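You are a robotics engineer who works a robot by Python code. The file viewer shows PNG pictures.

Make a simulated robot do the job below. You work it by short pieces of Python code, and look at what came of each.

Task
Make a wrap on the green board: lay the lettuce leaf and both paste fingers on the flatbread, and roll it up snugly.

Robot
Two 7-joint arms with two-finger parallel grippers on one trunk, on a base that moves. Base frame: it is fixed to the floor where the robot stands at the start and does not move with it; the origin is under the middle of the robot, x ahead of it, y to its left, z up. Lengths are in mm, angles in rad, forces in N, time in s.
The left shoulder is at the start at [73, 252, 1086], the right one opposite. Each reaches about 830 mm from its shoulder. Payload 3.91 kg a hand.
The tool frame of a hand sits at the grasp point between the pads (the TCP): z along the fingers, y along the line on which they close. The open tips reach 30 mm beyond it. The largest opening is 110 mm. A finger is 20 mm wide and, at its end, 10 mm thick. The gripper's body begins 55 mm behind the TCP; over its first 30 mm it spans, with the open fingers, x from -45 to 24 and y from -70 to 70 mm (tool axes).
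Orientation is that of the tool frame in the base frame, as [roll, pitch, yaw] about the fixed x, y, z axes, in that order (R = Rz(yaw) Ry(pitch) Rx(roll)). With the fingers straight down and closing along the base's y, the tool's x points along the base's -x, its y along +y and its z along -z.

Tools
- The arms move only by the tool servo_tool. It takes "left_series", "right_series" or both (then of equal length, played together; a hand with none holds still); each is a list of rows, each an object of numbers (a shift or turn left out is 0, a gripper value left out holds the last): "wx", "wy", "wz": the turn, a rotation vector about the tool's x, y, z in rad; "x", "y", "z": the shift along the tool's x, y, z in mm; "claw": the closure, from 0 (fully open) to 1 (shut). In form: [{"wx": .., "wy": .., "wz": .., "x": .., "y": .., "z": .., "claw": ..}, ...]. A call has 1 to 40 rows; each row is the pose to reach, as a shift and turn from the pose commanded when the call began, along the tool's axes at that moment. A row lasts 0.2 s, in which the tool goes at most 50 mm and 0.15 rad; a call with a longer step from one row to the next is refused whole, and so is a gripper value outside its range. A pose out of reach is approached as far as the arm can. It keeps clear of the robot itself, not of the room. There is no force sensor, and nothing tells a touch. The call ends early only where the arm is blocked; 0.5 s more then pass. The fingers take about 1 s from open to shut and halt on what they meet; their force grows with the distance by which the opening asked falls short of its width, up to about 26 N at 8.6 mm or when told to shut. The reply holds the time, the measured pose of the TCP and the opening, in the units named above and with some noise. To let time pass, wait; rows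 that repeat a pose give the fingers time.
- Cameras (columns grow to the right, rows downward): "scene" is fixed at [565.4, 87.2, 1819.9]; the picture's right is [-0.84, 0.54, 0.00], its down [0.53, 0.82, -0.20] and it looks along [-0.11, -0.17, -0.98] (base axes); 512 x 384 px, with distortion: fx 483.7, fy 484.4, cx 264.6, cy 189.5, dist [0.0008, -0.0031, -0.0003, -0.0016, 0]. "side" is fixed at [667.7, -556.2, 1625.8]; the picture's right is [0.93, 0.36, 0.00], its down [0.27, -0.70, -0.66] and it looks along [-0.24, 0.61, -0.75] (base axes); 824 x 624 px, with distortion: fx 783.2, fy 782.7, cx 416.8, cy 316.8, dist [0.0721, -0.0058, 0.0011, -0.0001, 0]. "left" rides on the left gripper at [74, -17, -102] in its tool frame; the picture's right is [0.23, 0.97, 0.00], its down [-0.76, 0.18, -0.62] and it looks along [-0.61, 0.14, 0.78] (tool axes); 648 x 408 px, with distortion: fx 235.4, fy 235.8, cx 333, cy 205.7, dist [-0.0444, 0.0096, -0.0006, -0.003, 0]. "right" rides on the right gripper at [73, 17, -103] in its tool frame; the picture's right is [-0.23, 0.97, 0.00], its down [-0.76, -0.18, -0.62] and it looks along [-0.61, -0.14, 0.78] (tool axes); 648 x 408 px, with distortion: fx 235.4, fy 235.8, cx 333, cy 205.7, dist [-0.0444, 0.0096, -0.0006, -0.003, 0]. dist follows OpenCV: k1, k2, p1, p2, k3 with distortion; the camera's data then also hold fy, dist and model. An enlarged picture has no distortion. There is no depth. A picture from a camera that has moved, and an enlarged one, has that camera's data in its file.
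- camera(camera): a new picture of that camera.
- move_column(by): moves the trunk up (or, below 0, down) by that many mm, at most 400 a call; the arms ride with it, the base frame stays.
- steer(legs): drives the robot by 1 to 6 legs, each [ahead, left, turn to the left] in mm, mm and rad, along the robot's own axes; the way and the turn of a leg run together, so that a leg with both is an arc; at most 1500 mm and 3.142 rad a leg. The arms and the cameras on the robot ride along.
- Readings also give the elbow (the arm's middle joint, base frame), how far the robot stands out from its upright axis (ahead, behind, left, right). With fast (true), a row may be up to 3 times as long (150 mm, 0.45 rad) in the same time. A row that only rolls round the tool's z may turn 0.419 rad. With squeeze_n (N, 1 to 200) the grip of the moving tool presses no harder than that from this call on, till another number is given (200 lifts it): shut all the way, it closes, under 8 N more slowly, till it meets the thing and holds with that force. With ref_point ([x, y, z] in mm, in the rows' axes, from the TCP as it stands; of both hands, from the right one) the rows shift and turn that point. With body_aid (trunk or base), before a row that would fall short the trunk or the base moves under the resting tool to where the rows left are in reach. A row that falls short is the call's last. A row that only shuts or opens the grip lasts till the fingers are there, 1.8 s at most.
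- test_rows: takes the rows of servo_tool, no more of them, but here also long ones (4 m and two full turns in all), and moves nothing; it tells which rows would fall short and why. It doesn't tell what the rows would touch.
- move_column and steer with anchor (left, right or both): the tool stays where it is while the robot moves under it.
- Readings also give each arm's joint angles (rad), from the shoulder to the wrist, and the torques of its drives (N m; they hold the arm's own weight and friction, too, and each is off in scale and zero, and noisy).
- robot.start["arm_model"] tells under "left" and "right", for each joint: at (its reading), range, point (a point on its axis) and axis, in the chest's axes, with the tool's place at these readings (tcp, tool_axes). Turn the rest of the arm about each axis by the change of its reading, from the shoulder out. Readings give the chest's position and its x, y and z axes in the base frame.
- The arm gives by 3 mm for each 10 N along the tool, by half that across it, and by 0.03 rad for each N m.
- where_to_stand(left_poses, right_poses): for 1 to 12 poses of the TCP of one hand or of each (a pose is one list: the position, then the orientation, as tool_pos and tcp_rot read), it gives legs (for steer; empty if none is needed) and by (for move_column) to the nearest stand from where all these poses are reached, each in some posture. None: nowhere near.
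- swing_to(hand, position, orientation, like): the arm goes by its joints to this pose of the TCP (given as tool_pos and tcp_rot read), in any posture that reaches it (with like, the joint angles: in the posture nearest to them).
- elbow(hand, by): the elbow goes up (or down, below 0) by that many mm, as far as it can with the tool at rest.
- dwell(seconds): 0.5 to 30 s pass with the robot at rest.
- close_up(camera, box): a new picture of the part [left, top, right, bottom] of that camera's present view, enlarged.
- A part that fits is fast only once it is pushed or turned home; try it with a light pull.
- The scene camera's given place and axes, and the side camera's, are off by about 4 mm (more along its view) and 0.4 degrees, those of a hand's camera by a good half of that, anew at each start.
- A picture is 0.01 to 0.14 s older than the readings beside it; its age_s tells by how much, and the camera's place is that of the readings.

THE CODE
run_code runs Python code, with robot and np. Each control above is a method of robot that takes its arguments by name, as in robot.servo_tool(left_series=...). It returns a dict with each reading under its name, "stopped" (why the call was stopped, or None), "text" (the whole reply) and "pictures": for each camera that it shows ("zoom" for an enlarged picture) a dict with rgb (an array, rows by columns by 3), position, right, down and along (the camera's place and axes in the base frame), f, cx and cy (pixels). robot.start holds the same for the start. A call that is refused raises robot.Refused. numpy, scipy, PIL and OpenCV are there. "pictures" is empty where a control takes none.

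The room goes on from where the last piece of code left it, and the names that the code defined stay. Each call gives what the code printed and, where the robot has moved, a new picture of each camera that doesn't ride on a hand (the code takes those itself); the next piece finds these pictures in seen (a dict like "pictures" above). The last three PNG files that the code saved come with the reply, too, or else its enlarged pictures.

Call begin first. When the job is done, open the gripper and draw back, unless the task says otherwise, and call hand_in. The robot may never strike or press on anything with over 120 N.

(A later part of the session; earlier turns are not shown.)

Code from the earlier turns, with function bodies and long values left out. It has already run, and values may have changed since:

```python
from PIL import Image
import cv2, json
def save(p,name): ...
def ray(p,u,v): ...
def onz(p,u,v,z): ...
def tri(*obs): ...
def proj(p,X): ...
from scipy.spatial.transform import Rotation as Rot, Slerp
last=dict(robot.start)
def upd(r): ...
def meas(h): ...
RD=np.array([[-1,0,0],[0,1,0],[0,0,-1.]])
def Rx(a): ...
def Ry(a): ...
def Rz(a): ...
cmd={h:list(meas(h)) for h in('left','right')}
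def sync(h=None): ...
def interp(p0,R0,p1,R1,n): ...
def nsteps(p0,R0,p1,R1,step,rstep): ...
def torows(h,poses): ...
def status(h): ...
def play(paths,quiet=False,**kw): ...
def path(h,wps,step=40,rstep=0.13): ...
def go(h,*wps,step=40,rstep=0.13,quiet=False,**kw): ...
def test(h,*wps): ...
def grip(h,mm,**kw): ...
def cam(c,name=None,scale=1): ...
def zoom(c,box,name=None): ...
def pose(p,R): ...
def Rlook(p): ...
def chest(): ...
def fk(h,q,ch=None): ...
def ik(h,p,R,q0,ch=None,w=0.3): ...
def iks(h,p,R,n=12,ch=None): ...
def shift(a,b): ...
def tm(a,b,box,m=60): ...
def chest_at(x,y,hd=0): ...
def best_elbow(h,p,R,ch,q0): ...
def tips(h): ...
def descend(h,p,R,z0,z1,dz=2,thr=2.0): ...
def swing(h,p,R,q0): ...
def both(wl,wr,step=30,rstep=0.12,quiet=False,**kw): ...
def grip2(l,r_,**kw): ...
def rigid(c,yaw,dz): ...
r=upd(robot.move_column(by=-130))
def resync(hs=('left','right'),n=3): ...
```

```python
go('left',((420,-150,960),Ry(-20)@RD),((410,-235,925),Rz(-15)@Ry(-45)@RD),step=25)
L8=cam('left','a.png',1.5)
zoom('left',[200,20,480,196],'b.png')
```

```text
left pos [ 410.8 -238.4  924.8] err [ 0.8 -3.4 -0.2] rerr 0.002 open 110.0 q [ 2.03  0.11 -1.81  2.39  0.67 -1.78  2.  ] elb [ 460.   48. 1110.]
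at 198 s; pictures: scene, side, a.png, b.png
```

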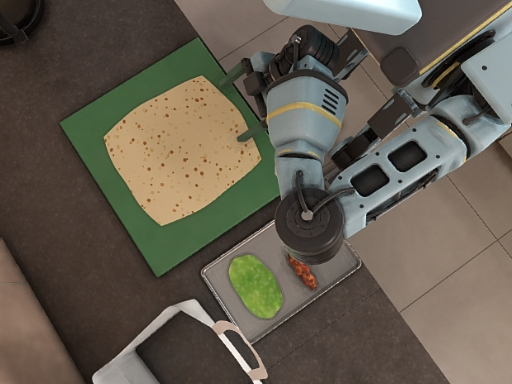

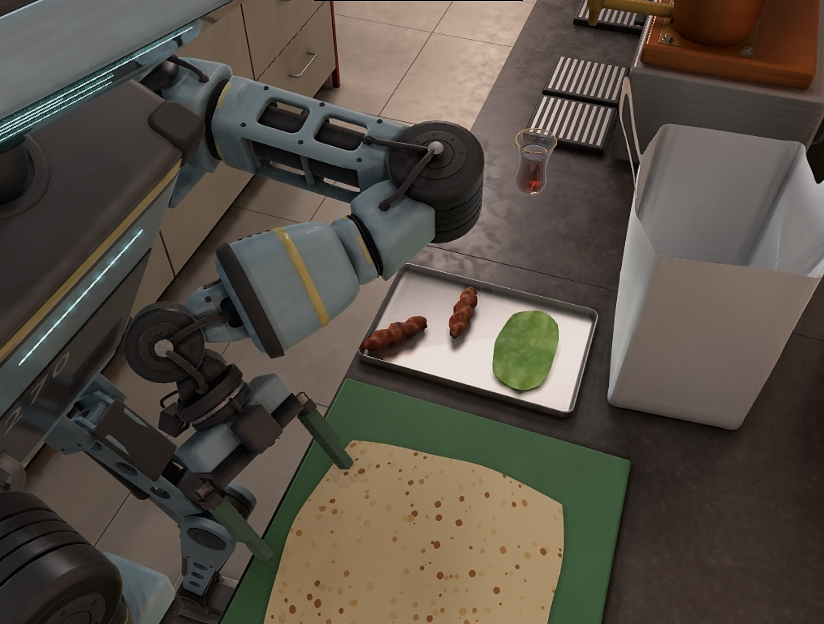

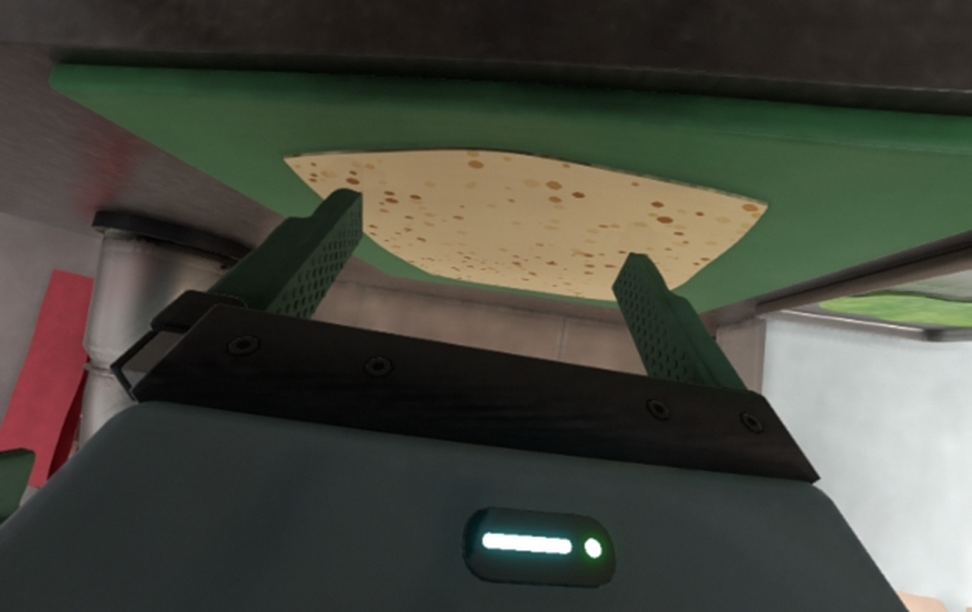

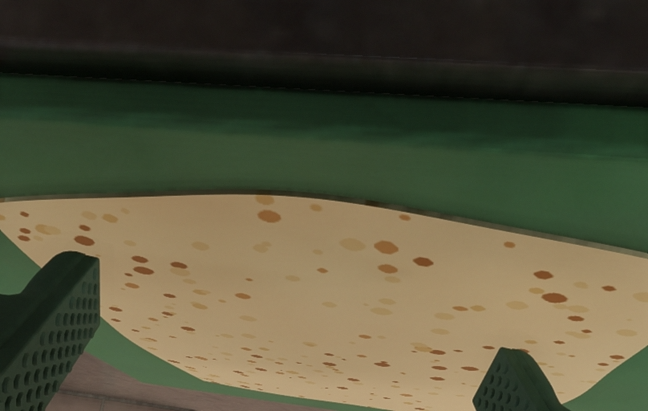

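```python
go('left',((440,-200,980),Ry(-20)@RD),((470,-230,1020),RD),step=25,quiet=True)
HV=[]
for p,R in [((470,-230,1020),RD),((580,-200,1010),RD),((500,-150,990),Rz(-50)@RD)]:
    go('left',(p,R),quiet=True);upd(robot.dwell(seconds=0.5))
    HV.append(zoom('left',[120,0,540,240]))
save(HV[0],'a.png')
go('left',((430,20,1050),RD))
SCz=zoom('scene',[90,60,280,240],'b.png');SDz=zoom('side',[250,420,590,624],'c.png')
```

```text
left pos [ 431.8   17.8 1049.1] err [ 1.8 -2.2 -0.9] rerr 0.003 open 110.0 q [ 2.14  0.98 -1.26  2.26  1.86 -1.83  1.32] elb [ 332.  300. 1155.]
at 207 s; pictures: scene, side, a.png, b.png, c.png
```

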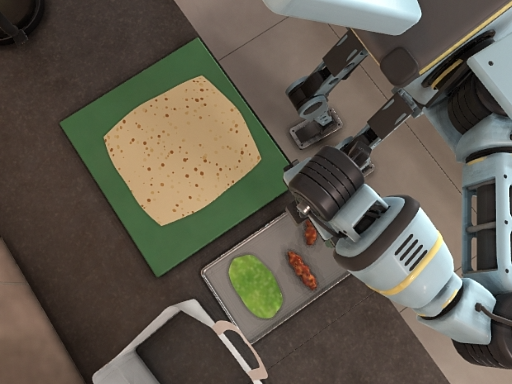

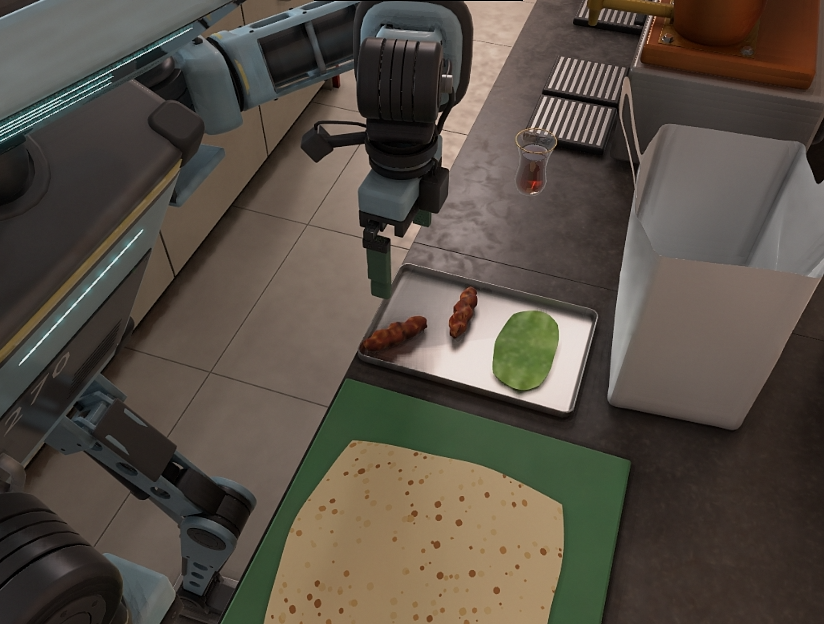

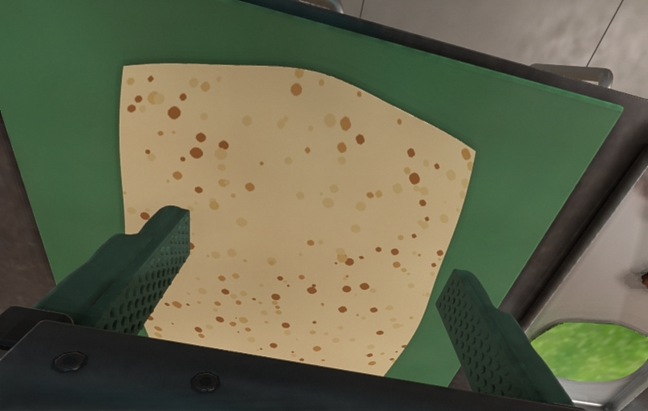

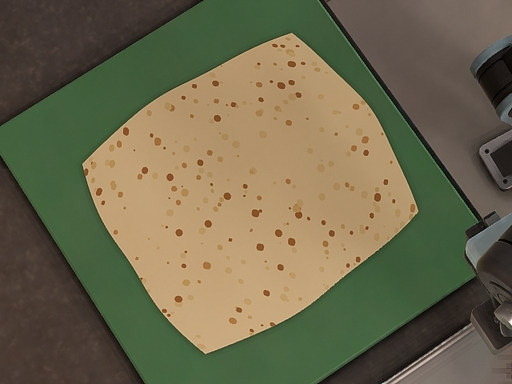

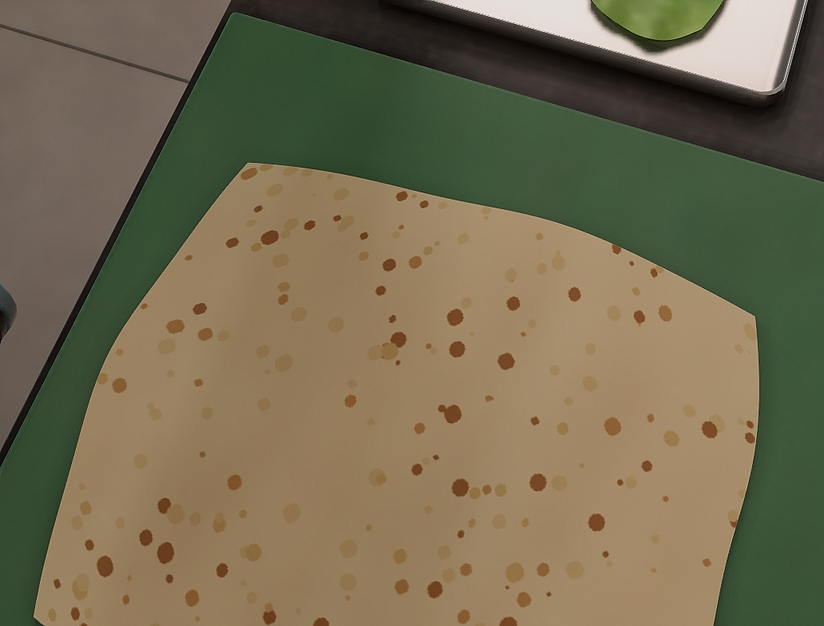

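```python
from scipy import ndimage as ndi
def blobs(p,z=874.):
    im=p['rgb'].astype(float);g=im[...,1];r_=im[...,0]
    bg=ndi.median_filter(g,31)
    bread=(ndi.median_filter(r_,31)>bg*1.05)&(bg>80)
    m=(g<bg*0.68)&bread&(r_>g*1.35)
    lab,n=ndi.label(m);out=[]
    for i in range(1,n+1):
        ys,xs=np.nonzero(lab==i)
        if 8<len(ys)<500: out.append(onz(p,xs.mean(),ys.mean(),z)[:2])
    return np.array(out)
def match(A,B,rng=20):
    best=None
    for a in A:
        for b in B:
            d=b-a
            if np.abs(d).max()>rng: continue
            D=np.linalg.norm(A[:,None]+d-B[None],axis=2);k=(D.min(1)<2.5).sum()
            if best is None or k>best[0]: best=(k,d)
    D=np.linalg.norm(A[:,None]+best[1]-B[None],axis=2);i=np.nonzero(D.min(1)<3.5)[0];j=D.argmin(1)[i]
    return A[i],B[j]
Bs=blobs(SCz);Bd=blobs(SDz)
for k,hv in enumerate(HV+[SDz]):
    a,b=match(Bs,blobs(hv));d=b-a
    M=np.linalg.lstsq(np.c_[a-a.mean(0),np.ones(len(a))],d,rcond=None)[0]
    print(k,len(a),a.mean(0).round(),d.mean(0).round(1),d.std(0).round(1),M[:2].round(3).tolist())
```

```text
0 35 [ 529. -234.] [-8.  -6.7] [0.5 0.7] [[-0.007, -0.005], [0.005, -0.006]]
1 32 [ 576. -225.] [-6.3 -6.1] [0.5 0.4] [[-0.004, -0.006], [0.005, -0.003]]
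2 25 [ 544. -186.] [-7.4 -2.5] [0.4 0.5] [[-0.005, -0.006], [0.006, -0.006]]
3 39 [ 541. -219.] [-2.2 -9.2] [0.5 0.7] [[-0.006, 0.003], [-0.001, -0.009]]
at 207 s; pictures: none, as the robot has not moved
```

```python
OFF={'scene':np.array([-7.,-5,0]),'side':np.array([-5.,4.2,0])}
def fix(c,p):
    p=dict(p)
    if c in OFF: p['position']=np.array(p['position'],float)+OFF[c]
    return p
def cam(c,name=None,scale=1):
    p=fix(c,robot.camera(camera=c)['pictures'][c])
    if name:
        im=Image.fromarray(p['rgb'])
        if scale!=1: im=im.resize((int(im.width*scale),int(im.height*scale)),Image.LANCZOS)
        im.save(name)
    return p
def zoom(c,box,name=None):
    p=fix(c,robot.close_up(camera=c,box=[int(b) for b in box])['pictures']['zoom'])
    if name: save(p,name)
    return p
def zoomat(c,pts,name=None,pad=8):
    uv=proj(cam(c),pts);W_,H_={'scene':(512,384),'side':(824,624)}.get(c,(648,408))
    l,t=np.maximum(uv.min(0)-pad,0);r_,b=np.minimum(uv.max(0)+pad,[W_,H_])
    return zoom(c,[l,t,r_,b],name)
def ortho(p,name,xr=(350,740),yr=(-440,-50),z=874.,s=2.0):
    # picture: up = +x, left = +y
    H=int((xr[1]-xr[0])*s);Wd=int((yr[1]-yr[0])*s)
    X=xr[1]-(np.arange(H)+.5)/s;Y=yr[1]-(np.arange(Wd)+.5)/s
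    XX,YY=np.meshgrid(X,Y,indexing='ij');P=np.stack([XX,YY,np.full_like(XX,z)],-1).reshape(-1,3)
    D=P-p['position'];c=np.stack([D@p['right'],D@p['down'],D@p['along']],1);x=c[:,0]/c[:,2];y=c[:,1]/c[:,2]
    if p.get('dist') is not None:
        k1,k2,p1,p2,k3=p['dist'];r2=x*x+y*y;k=1+k1*r2+k2*r2**2+k3*r2**3
        x,y=x*k+2*p1*x*y+p2*(r2+2*x*x),y*k+p1*(r2+2*y*y)+2*p2*x*y
    u=(x*p['f']+p['cx']).reshape(H,Wd).astype(np.float32);v=(y*p.get('fy',p['f'])+p['cy']).reshape(H,Wd).astype(np.float32)
    im=cv2.remap(p['rgb'],u,v,cv2.INTER_CUBIC);ov=im.copy()
    for gx in range(int(np.ceil(xr[0]/50))*50,int(xr[1]),50):
        r_=int((xr[1]-gx)*s);cv2.line(ov,(0,r_),(Wd,r_),(255,255,255),1);cv2.putText(im,str(gx),(2,r_-2),0,0.45,(255,255,0),1);cv2.putText(ov,str(gx),(2,r_-2),0,0.45,(255,255,0),1)
    for gy in range(int(np.ceil(yr[0]/50))*50,int(yr[1]),50):
        c_=int((yr[1]-gy)*s);cv2.line(ov,(c_,0),(c_,H),(255,255,255),1);cv2.putText(im,str(gy),(c_+2,12),0,0.45,(255,255,0),1);cv2.putText(ov,str(gy),(c_+2,12),0,0.45,(255,255,0),1)
    im=cv2.addWeighted(im,0.7,ov,0.3,0)
    if name: Image.fromarray(im).save(name)
    return im
def top(name='t.png',z=874.,xr=(350,740),yr=(-440,-50),s=2.0):
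    p=zoomat('scene',[(x,y,z) for x in (xr[0]+20,xr[1]-20) for y in (yr[0]+30,yr[1]-30)],pad=0);ortho(p,name,xr,yr,z,s);return p
T0=top('a.png')
top('b.png',z=868,xr=(360,680),yr=(-40,180),s=2.5)
```

```text
at 207 s; pictures: a.png, b.png
```

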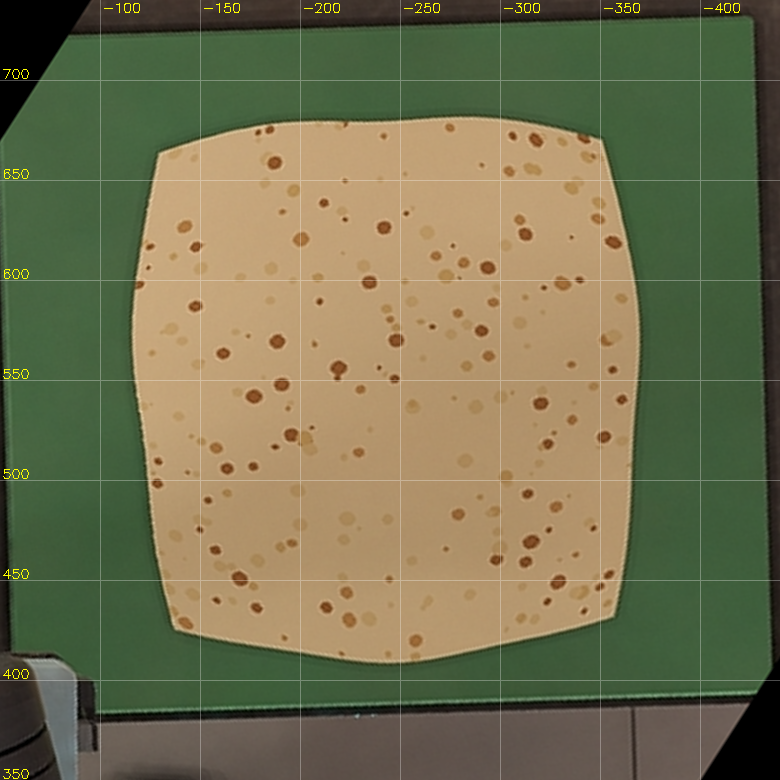

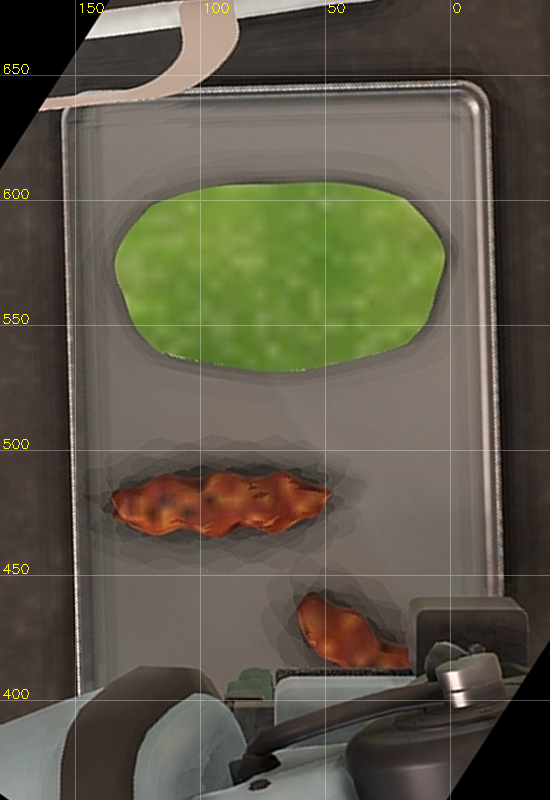

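```python
go('left',((460,-243,960),Rz(1.5)@RD,0.15),((460,-243,915),Rz(1.5)@RD),step=30)
resync(('left',))
RF=Rz(1.5)@RD
go('left',((460,-243,910),RF),quiet=True)
descend('left',(460,-243),RF,908,900,dz=1.5,thr=1.6)
print(tips('left'))
```

```text
left pos [ 459.7 -243.6  916.4] err [-0.3 -0.6  1.4] rerr 0.005 open 94.0 q [ 2.    0.18 -1.56  1.84  1.52 -1.59  1.68] elb [ 458.   66. 1104.]
left resync [ 1.1 -1.   2.5] 0.005
908.0 -2.6 [16.92, -0.71, 8.37, 0.85, 0.05, 0.02, 0.01]
906.5 -3.8 [16.74, -0.19, 8.08, 0.79, 0.08, 0.01, -0.16]
905.0 -2.5 [16.51, -0.47, 7.79, 0.46, 0.04, 0.07, -0.11]
903.5 0.3 [14.6, -1.15, 6.14, -0.04, -0.28, 0.35, -0.15]
[array([ 459.2, -294. ,  873.8]), array([ 456.6, -190. ,  873.8])]
at 214 s; pictures: scene, side
```

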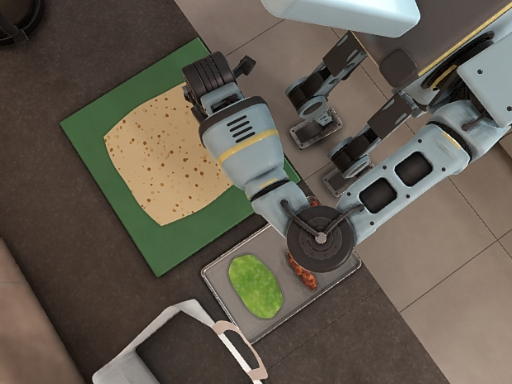

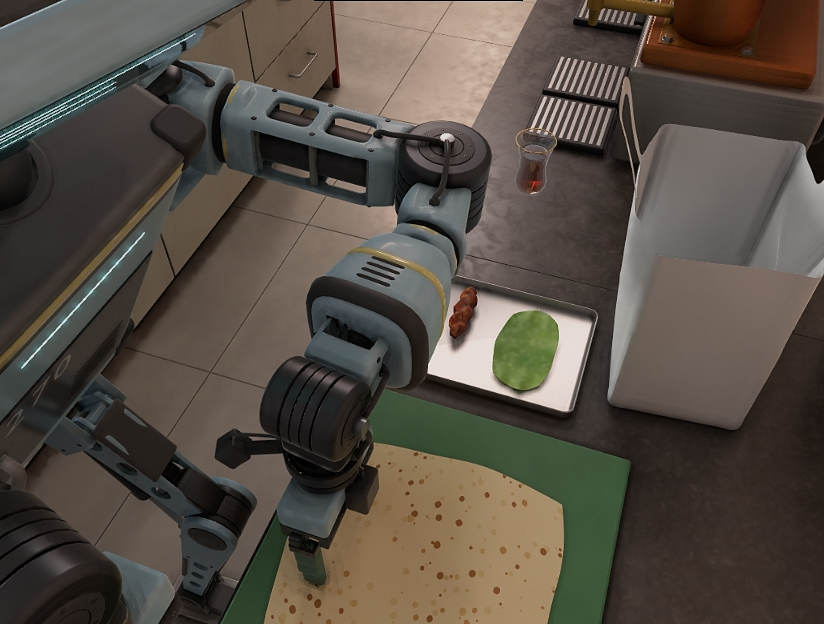

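```python
go('left',((440,-243.5,904.3),RF),step=4);print(last['left_joint torques'])
top('a.png');cam('left','b.png',1.5)
```

```text
left pos [ 440.3 -243.1  903.7] err [ 0.3  0.4 -0.6] rerr 0.008 open 94.1 q [ 1.98  0.18 -1.58  1.91  1.48 -1.58  1.76] elb [ 459.   65. 1095.]
[13.28, -1.93, 6.12, 2.12, 0.58, 0.26, 0.0]
at 215 s; pictures: scene, side, a.png, b.png
```

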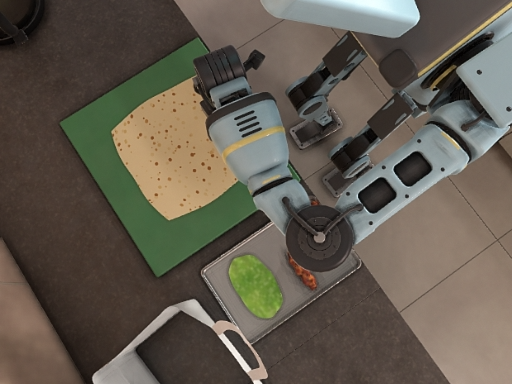

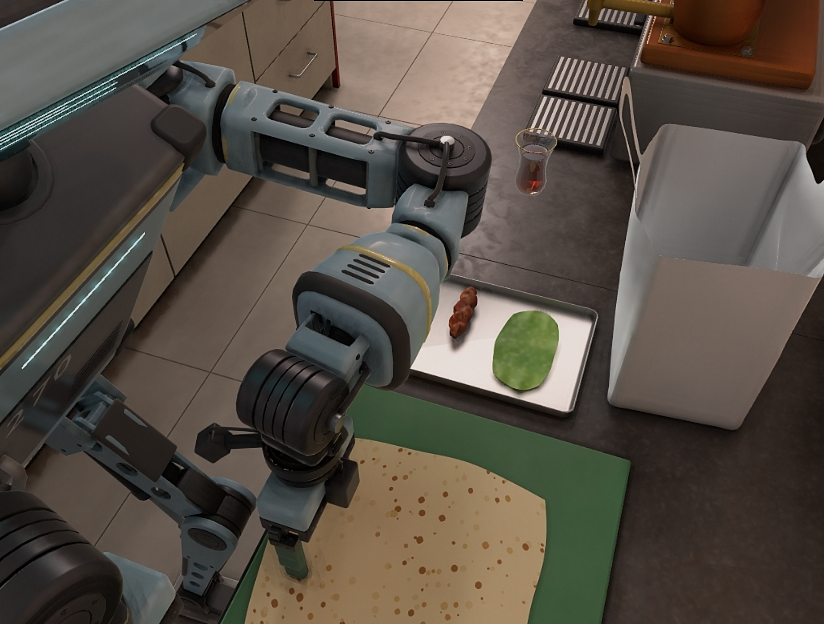

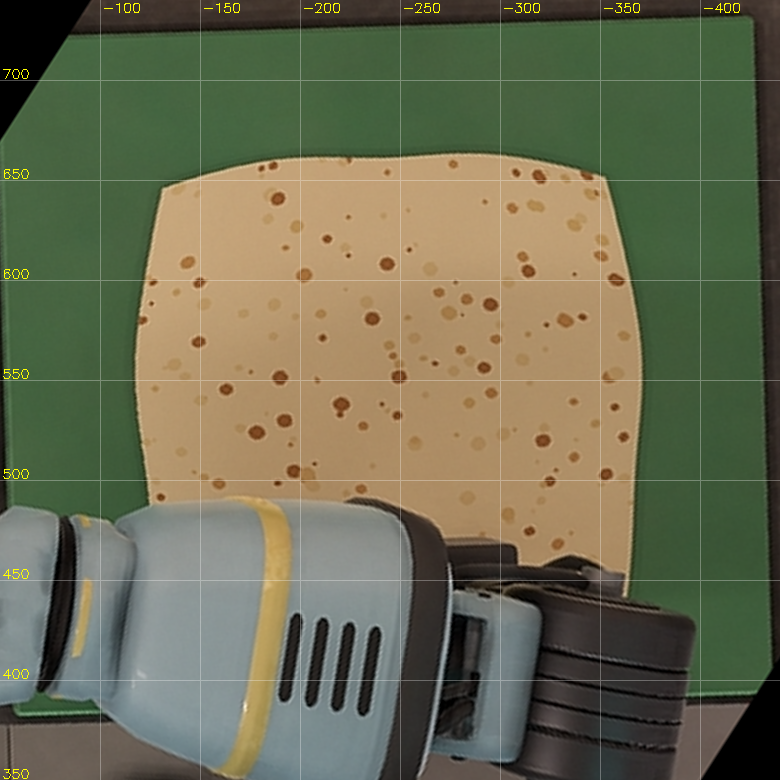

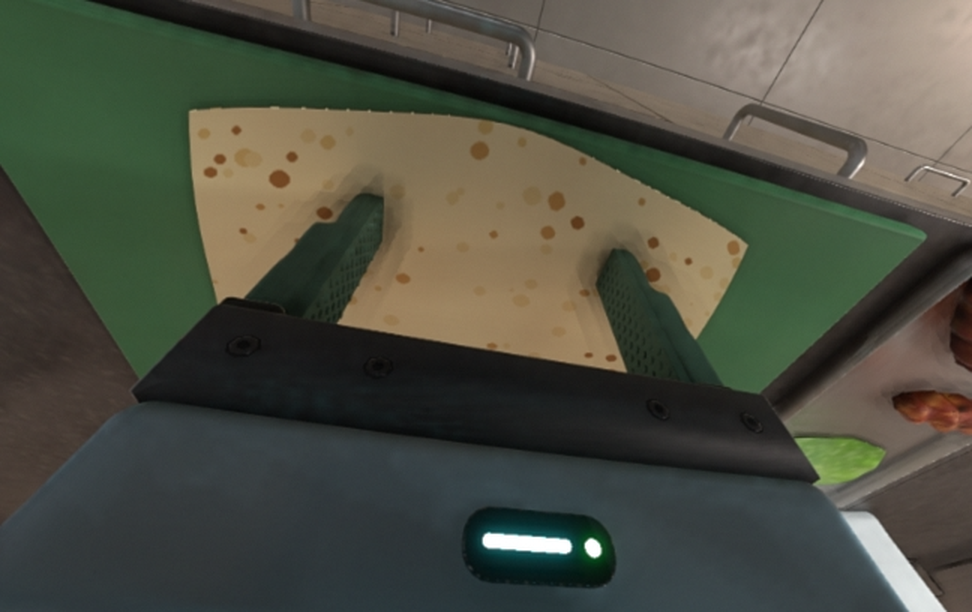

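```python
go('left',((412,-244,904.6),RF),step=4);print(last['left_joint torques'])
go('left',((412,-244,940),RF,0),step=12,quiet=True)
go('left',((400,-140,940),Rz(-50)@Ry(-35)@RD),step=25)
L8=cam('left','a.png',1.5)
go('left',((430,20,1050),RD),quiet=True)
top('b.png',xr=(330,720));zoom('side',[190,440,400,624],'c.png')
```

```text
left pos [ 412.5 -243.9  903.3] err [ 0.5  0.1 -1.3] rerr 0.006 open 94.1 q [ 1.97  0.17 -1.58  1.99  1.47 -1.59  1.85] elb [ 458.   62. 1092.]
[13.18, -2.05, 5.56, 1.86, 0.65, 0.28, -0.05]
STOP None time_s: 219.8
left_tool_pos: [401.1, -165.5, 935.4]
left_tcp_rot: [-3.077, 0.47, 2.513]
left_opening: 110.0
left_joint angles: [2.028, 0.579, -1.614, 2.513, 1.065, -1.375, 1.335]
left_joint torques: [12.43, 0.53, 6.1, 1.08, -0.42, 0.15, -0.04]
left_elbow: [422.1, 191.4, 1110.7]
left hand out of reach, approached as far as the arm can: row 7 (row 7: joint 4 at its end (1 is at the shoulder); short by 3.0 mm and 0.017 rad)
right_tool_pos: [432.8, -479.6, 1065.6]
right_tcp_rot: [-3.139, -0.005, 3.1
left pos [ 401.1 -165.5  935.4] err [  1.1 -25.5  -4.6] rerr 0.259 open 110.0 q [ 2.03  0.58 -1.61  2.51  1.06 -1.38  1.34] elb [ 422.  191. 1111.]
at 222 s; pictures: scene, side, a.png, b.png, c.png
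```

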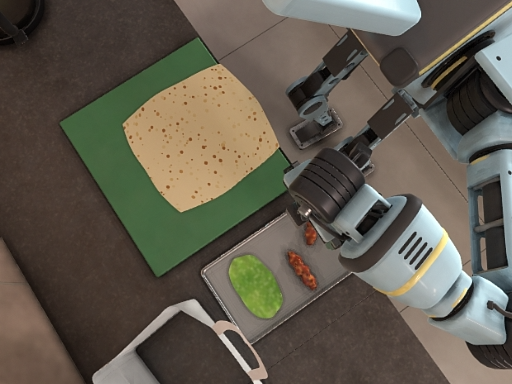

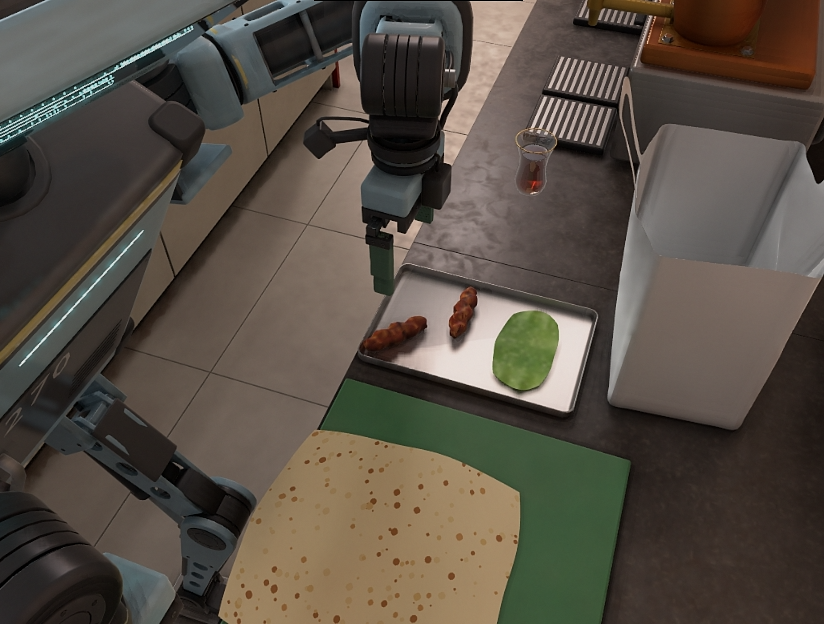

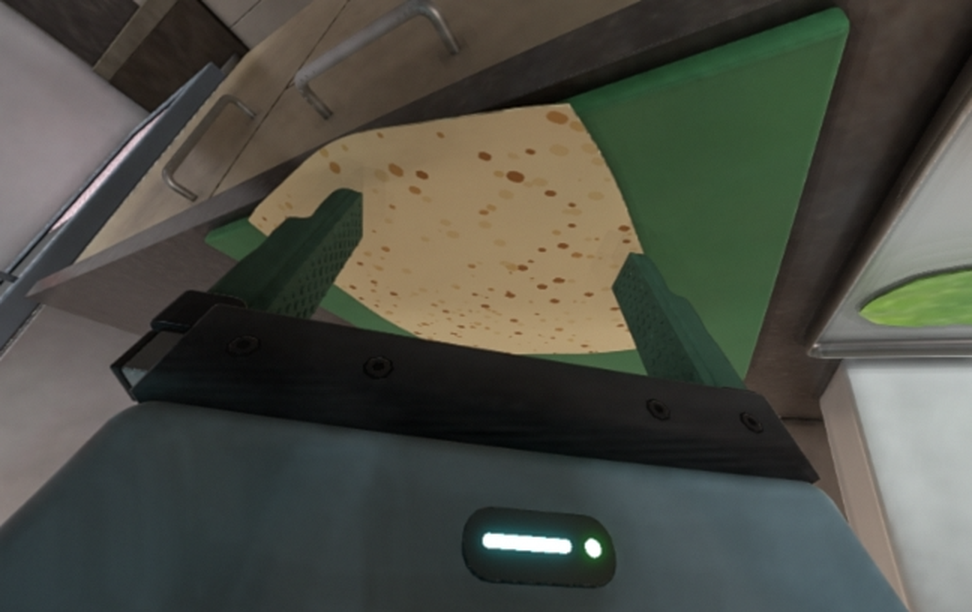

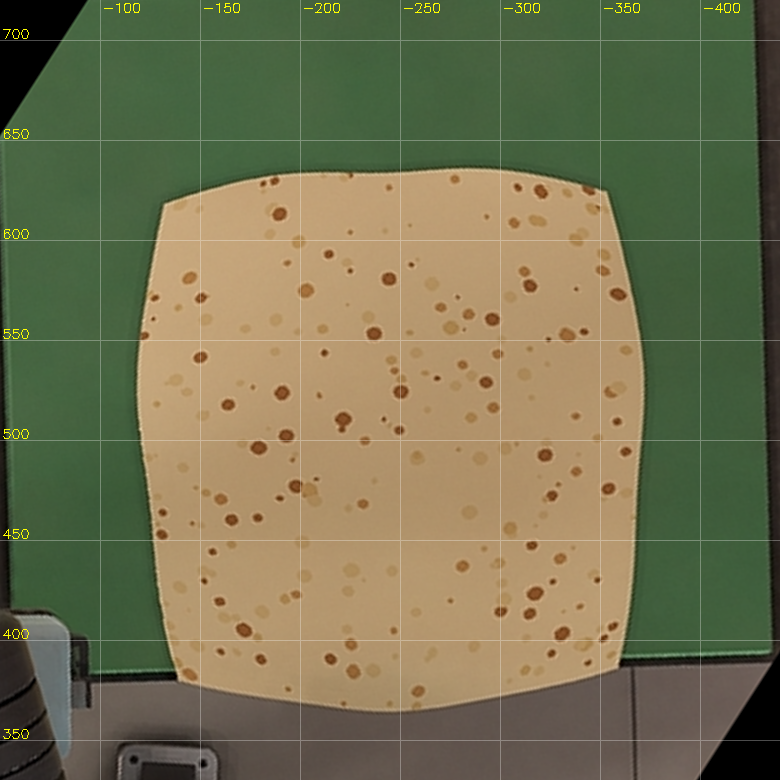

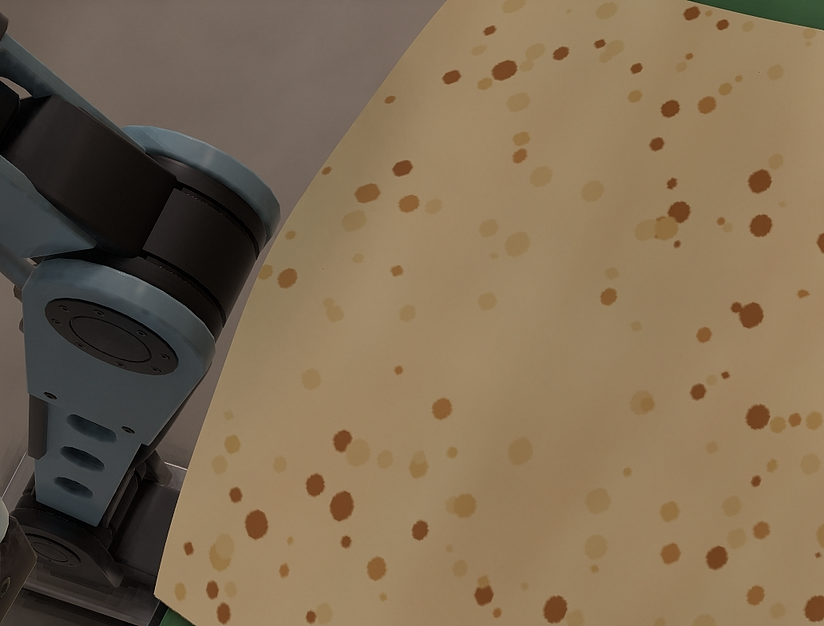

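```python
resync(('left',))
RQ=Rz(-89)@RD
go('left',((490,60,960),Rz(-60)@RD,1-98/110),((569,68,935),RQ),step=25)
L9=cam('left','a.png',1.5)
zoom('side',[440,260,620,420],'b.png')
```

```text
left resync [2.9 0.1 0.7] 0.003
left pos [569.5  68.6 936.8] err [0.5 0.6 1.8] rerr 0.004 open 97.7 q [ 2.04  0.93 -1.53  1.8   1.57 -1.6  -0.68] elb [ 346.  287. 1119.]
at 226 s; pictures: scene, side, a.png, b.png
```

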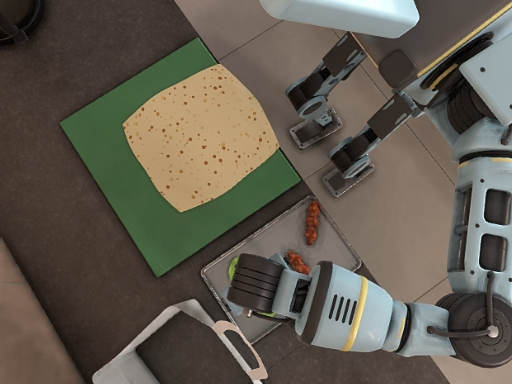

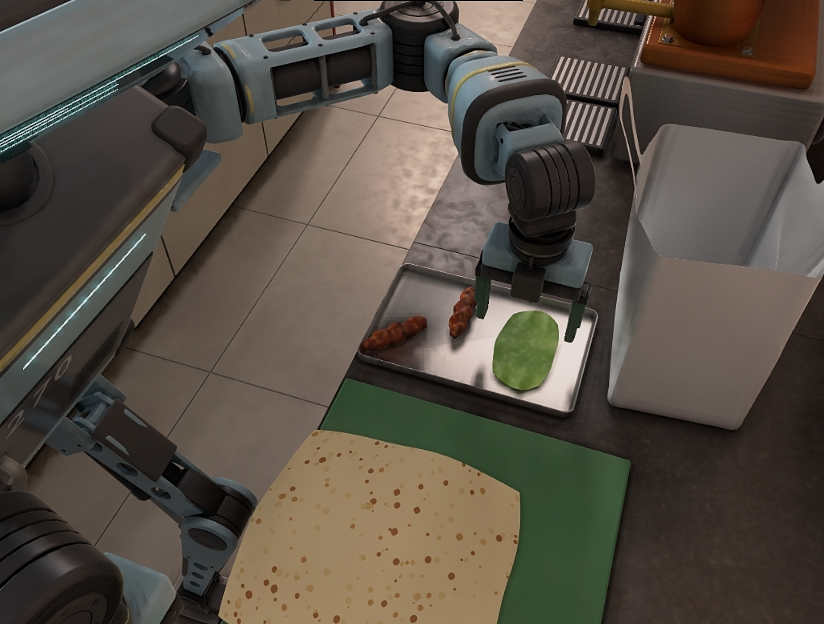

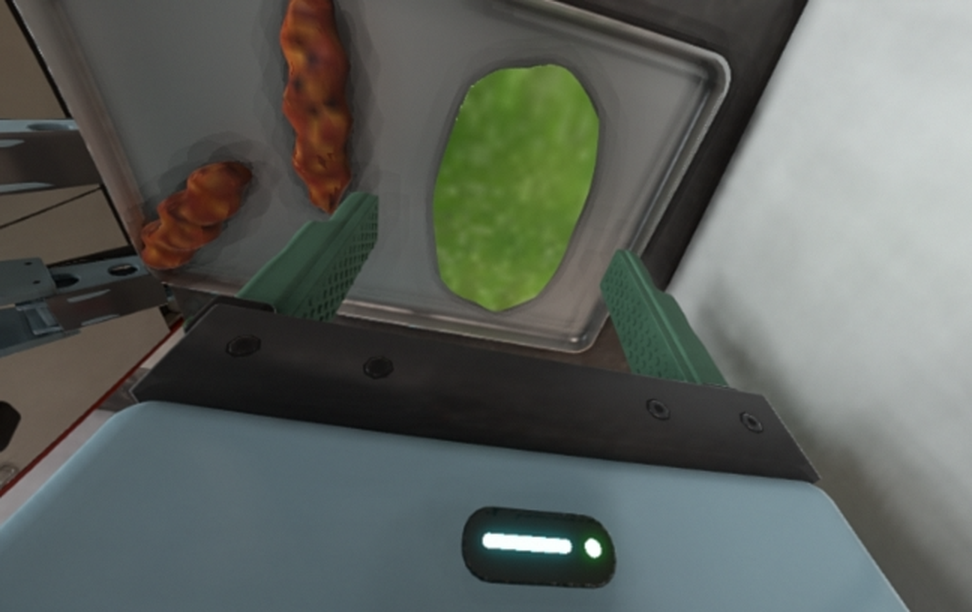

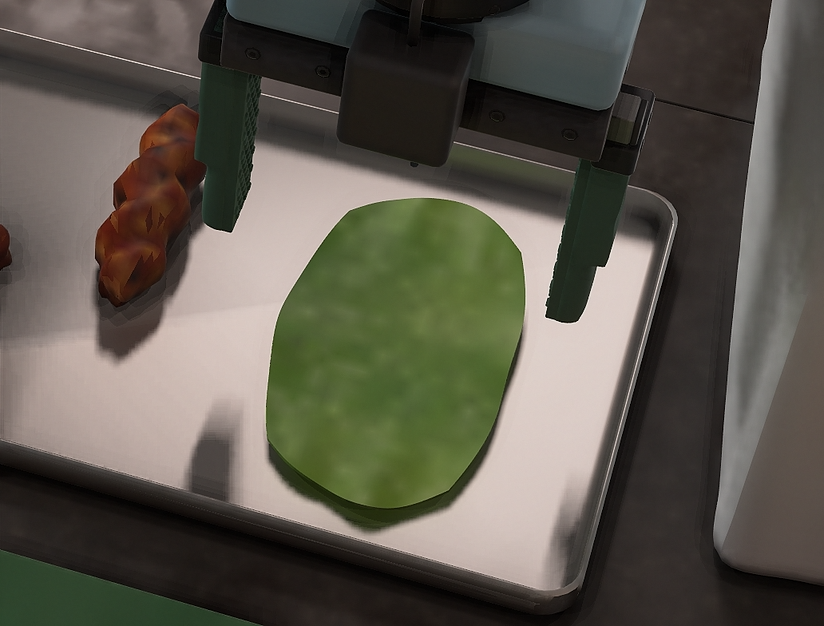

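```python
for uv in [(433,200),(595,180)]: print(onz(L9,uv[0]/1.5,uv[1]/1.5,868).round(1))
go('left',((569,68,902),RQ),step=10,quiet=True)
descend('left',(569,68),RQ,898,888,dz=1.5,thr=1.6)
zc=meas('left')[0][2];print(zc)
zoom('side',[440,260,620,420],'b.png');cam('left','a.png',1.5)
```

```text
[534.3  68.8 868. ]
[609.1  98.4 868. ]
898.0 1.0 [16.49, 0.69, 8.43, 1.59, 0.01, 0.05, -0.05]
896.5 2.5 [16.13, -0.34, 7.77, 0.65, 0.1, -0.04, -0.06]
895.0 1.4 [16.48, 0.38, 8.46, 1.19, 0.03, 0.01, 0.02]
893.5 1.8 [15.9, 0.62, 8.19, 1.31, 0.04, 0.07, -0.01]
892.0 1.9 [15.16, 1.1, 7.42, 0.53, 0.05, -0.12, -0.08]
890.5 3.2 [13.98, 0.18, 6.62, 0.67, 0.03, 0.15, -0.09]
889.0 4.7 [13.11, 0.46, 6.7, 0.03, -0.31, 0.43, -0.08]
893.7
at 231 s; pictures: scene, side, b.png, a.png
```

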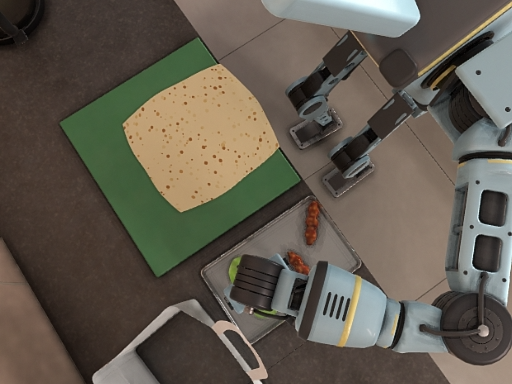

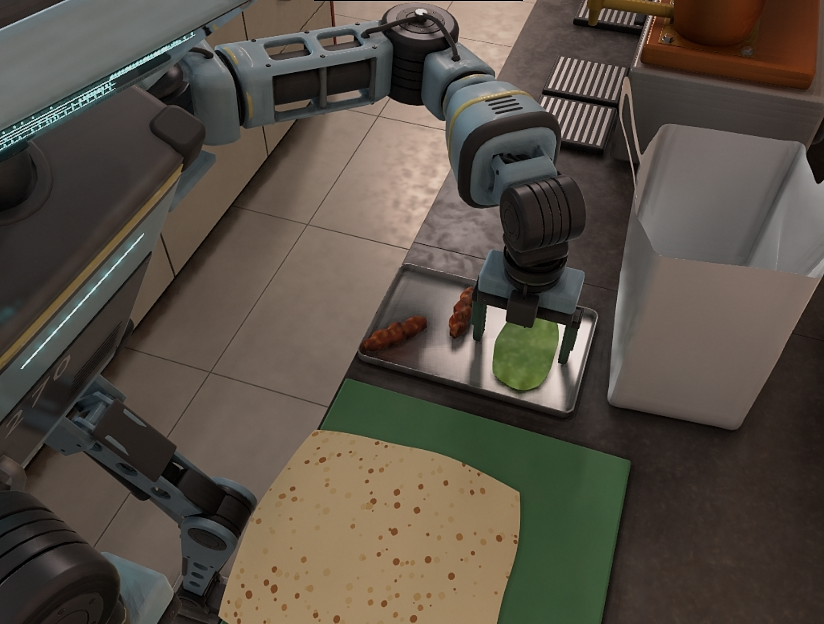

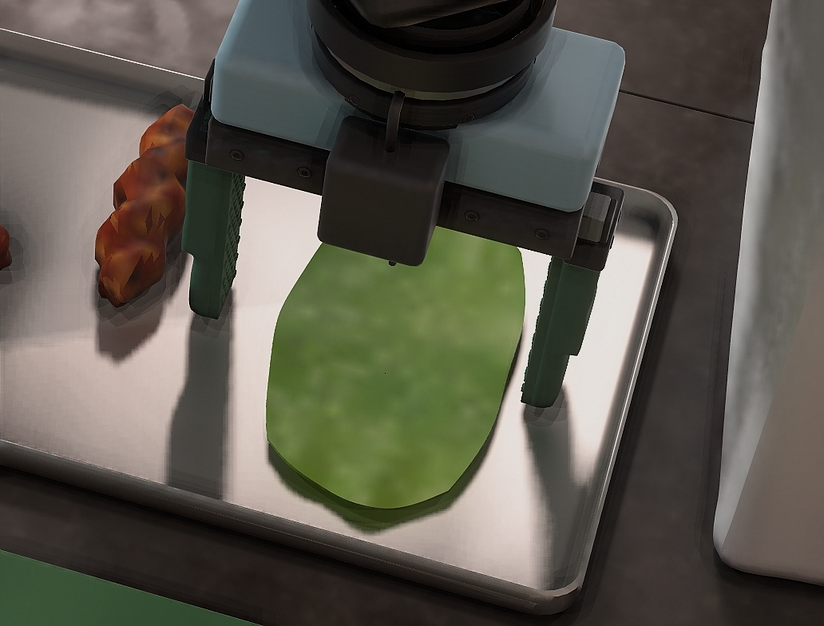

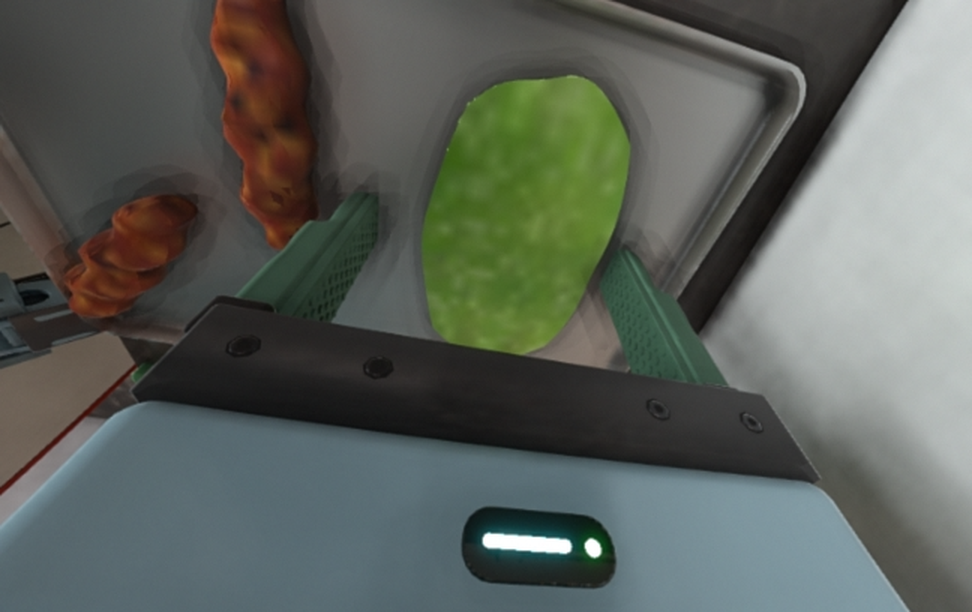

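```python
go('left',((572,68,893),RQ),step=3)
def slowgrip(h,a,b,n=8,**kw):
    r=upd(robot.servo_tool(**{h+'_series':[{'claw':float(np.clip(1-w/110,0,1))} for w in np.linspace(a,b,n+1)[1:]]},**kw));print(h,'opening',r[h+'_opening'],r['stopped'])
slowgrip('left',98,58,8,squeeze_n=5)
zoom('side',[440,260,620,420],'b.png');cam('left','a.png',1.5)
```

```text
left pos [572.6  68.3 895. ] err [0.6 0.3 2. ] rerr 0.002 open 97.7 q [ 1.96  0.92 -1.55  1.78  1.5  -1.53 -0.69] elb [ 351.  282. 1097.]
left opening 56.1 None
at 235 s; pictures: scene, side, b.png, a.png
```

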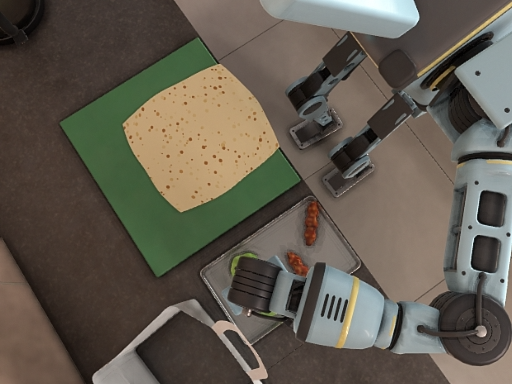

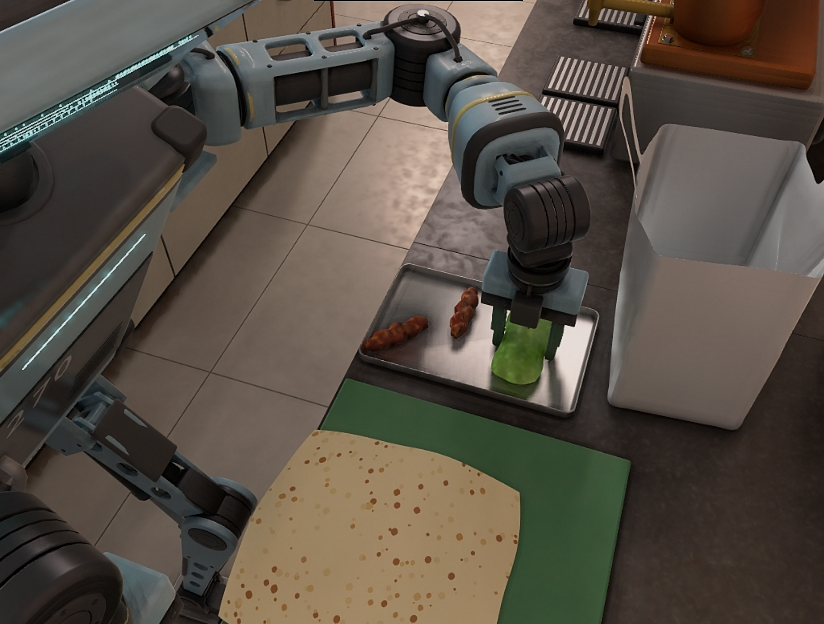

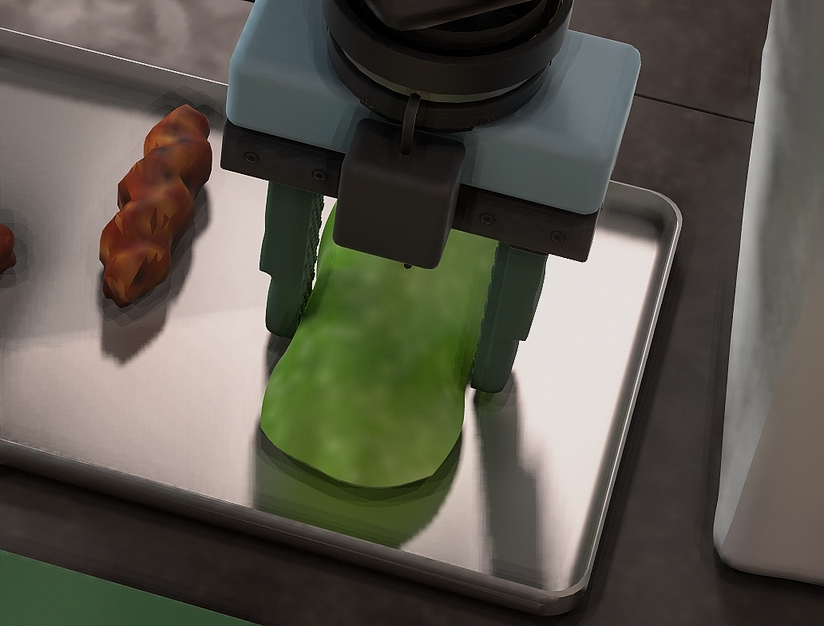

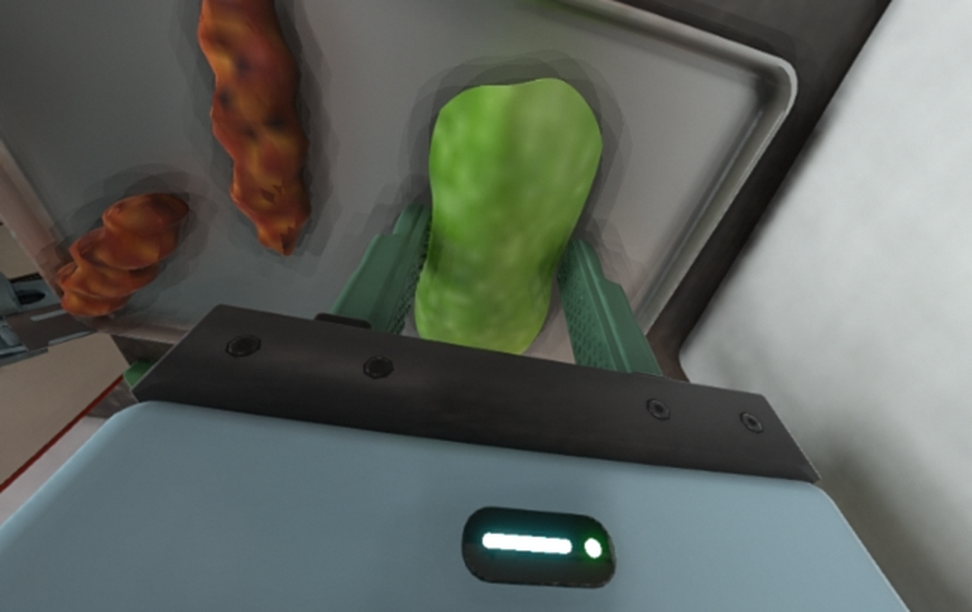

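```python
slowgrip('left',56,48,3)
go('left',((572,68,925),RQ),step=6)
zoom('side',[440,260,620,420],'b.png');cam('left','a.png',1.5)
```

```text
left opening 47.2 None
left pos [570.5  69.5 925.4] err [-1.5  1.5  0.4] rerr 0.003 open 47.8 q [ 2.02  0.93 -1.54  1.8   1.55 -1.58 -0.68] elb [ 348.  285. 1115.]
at 243 s; pictures: scene, side, b.png, a.png
```

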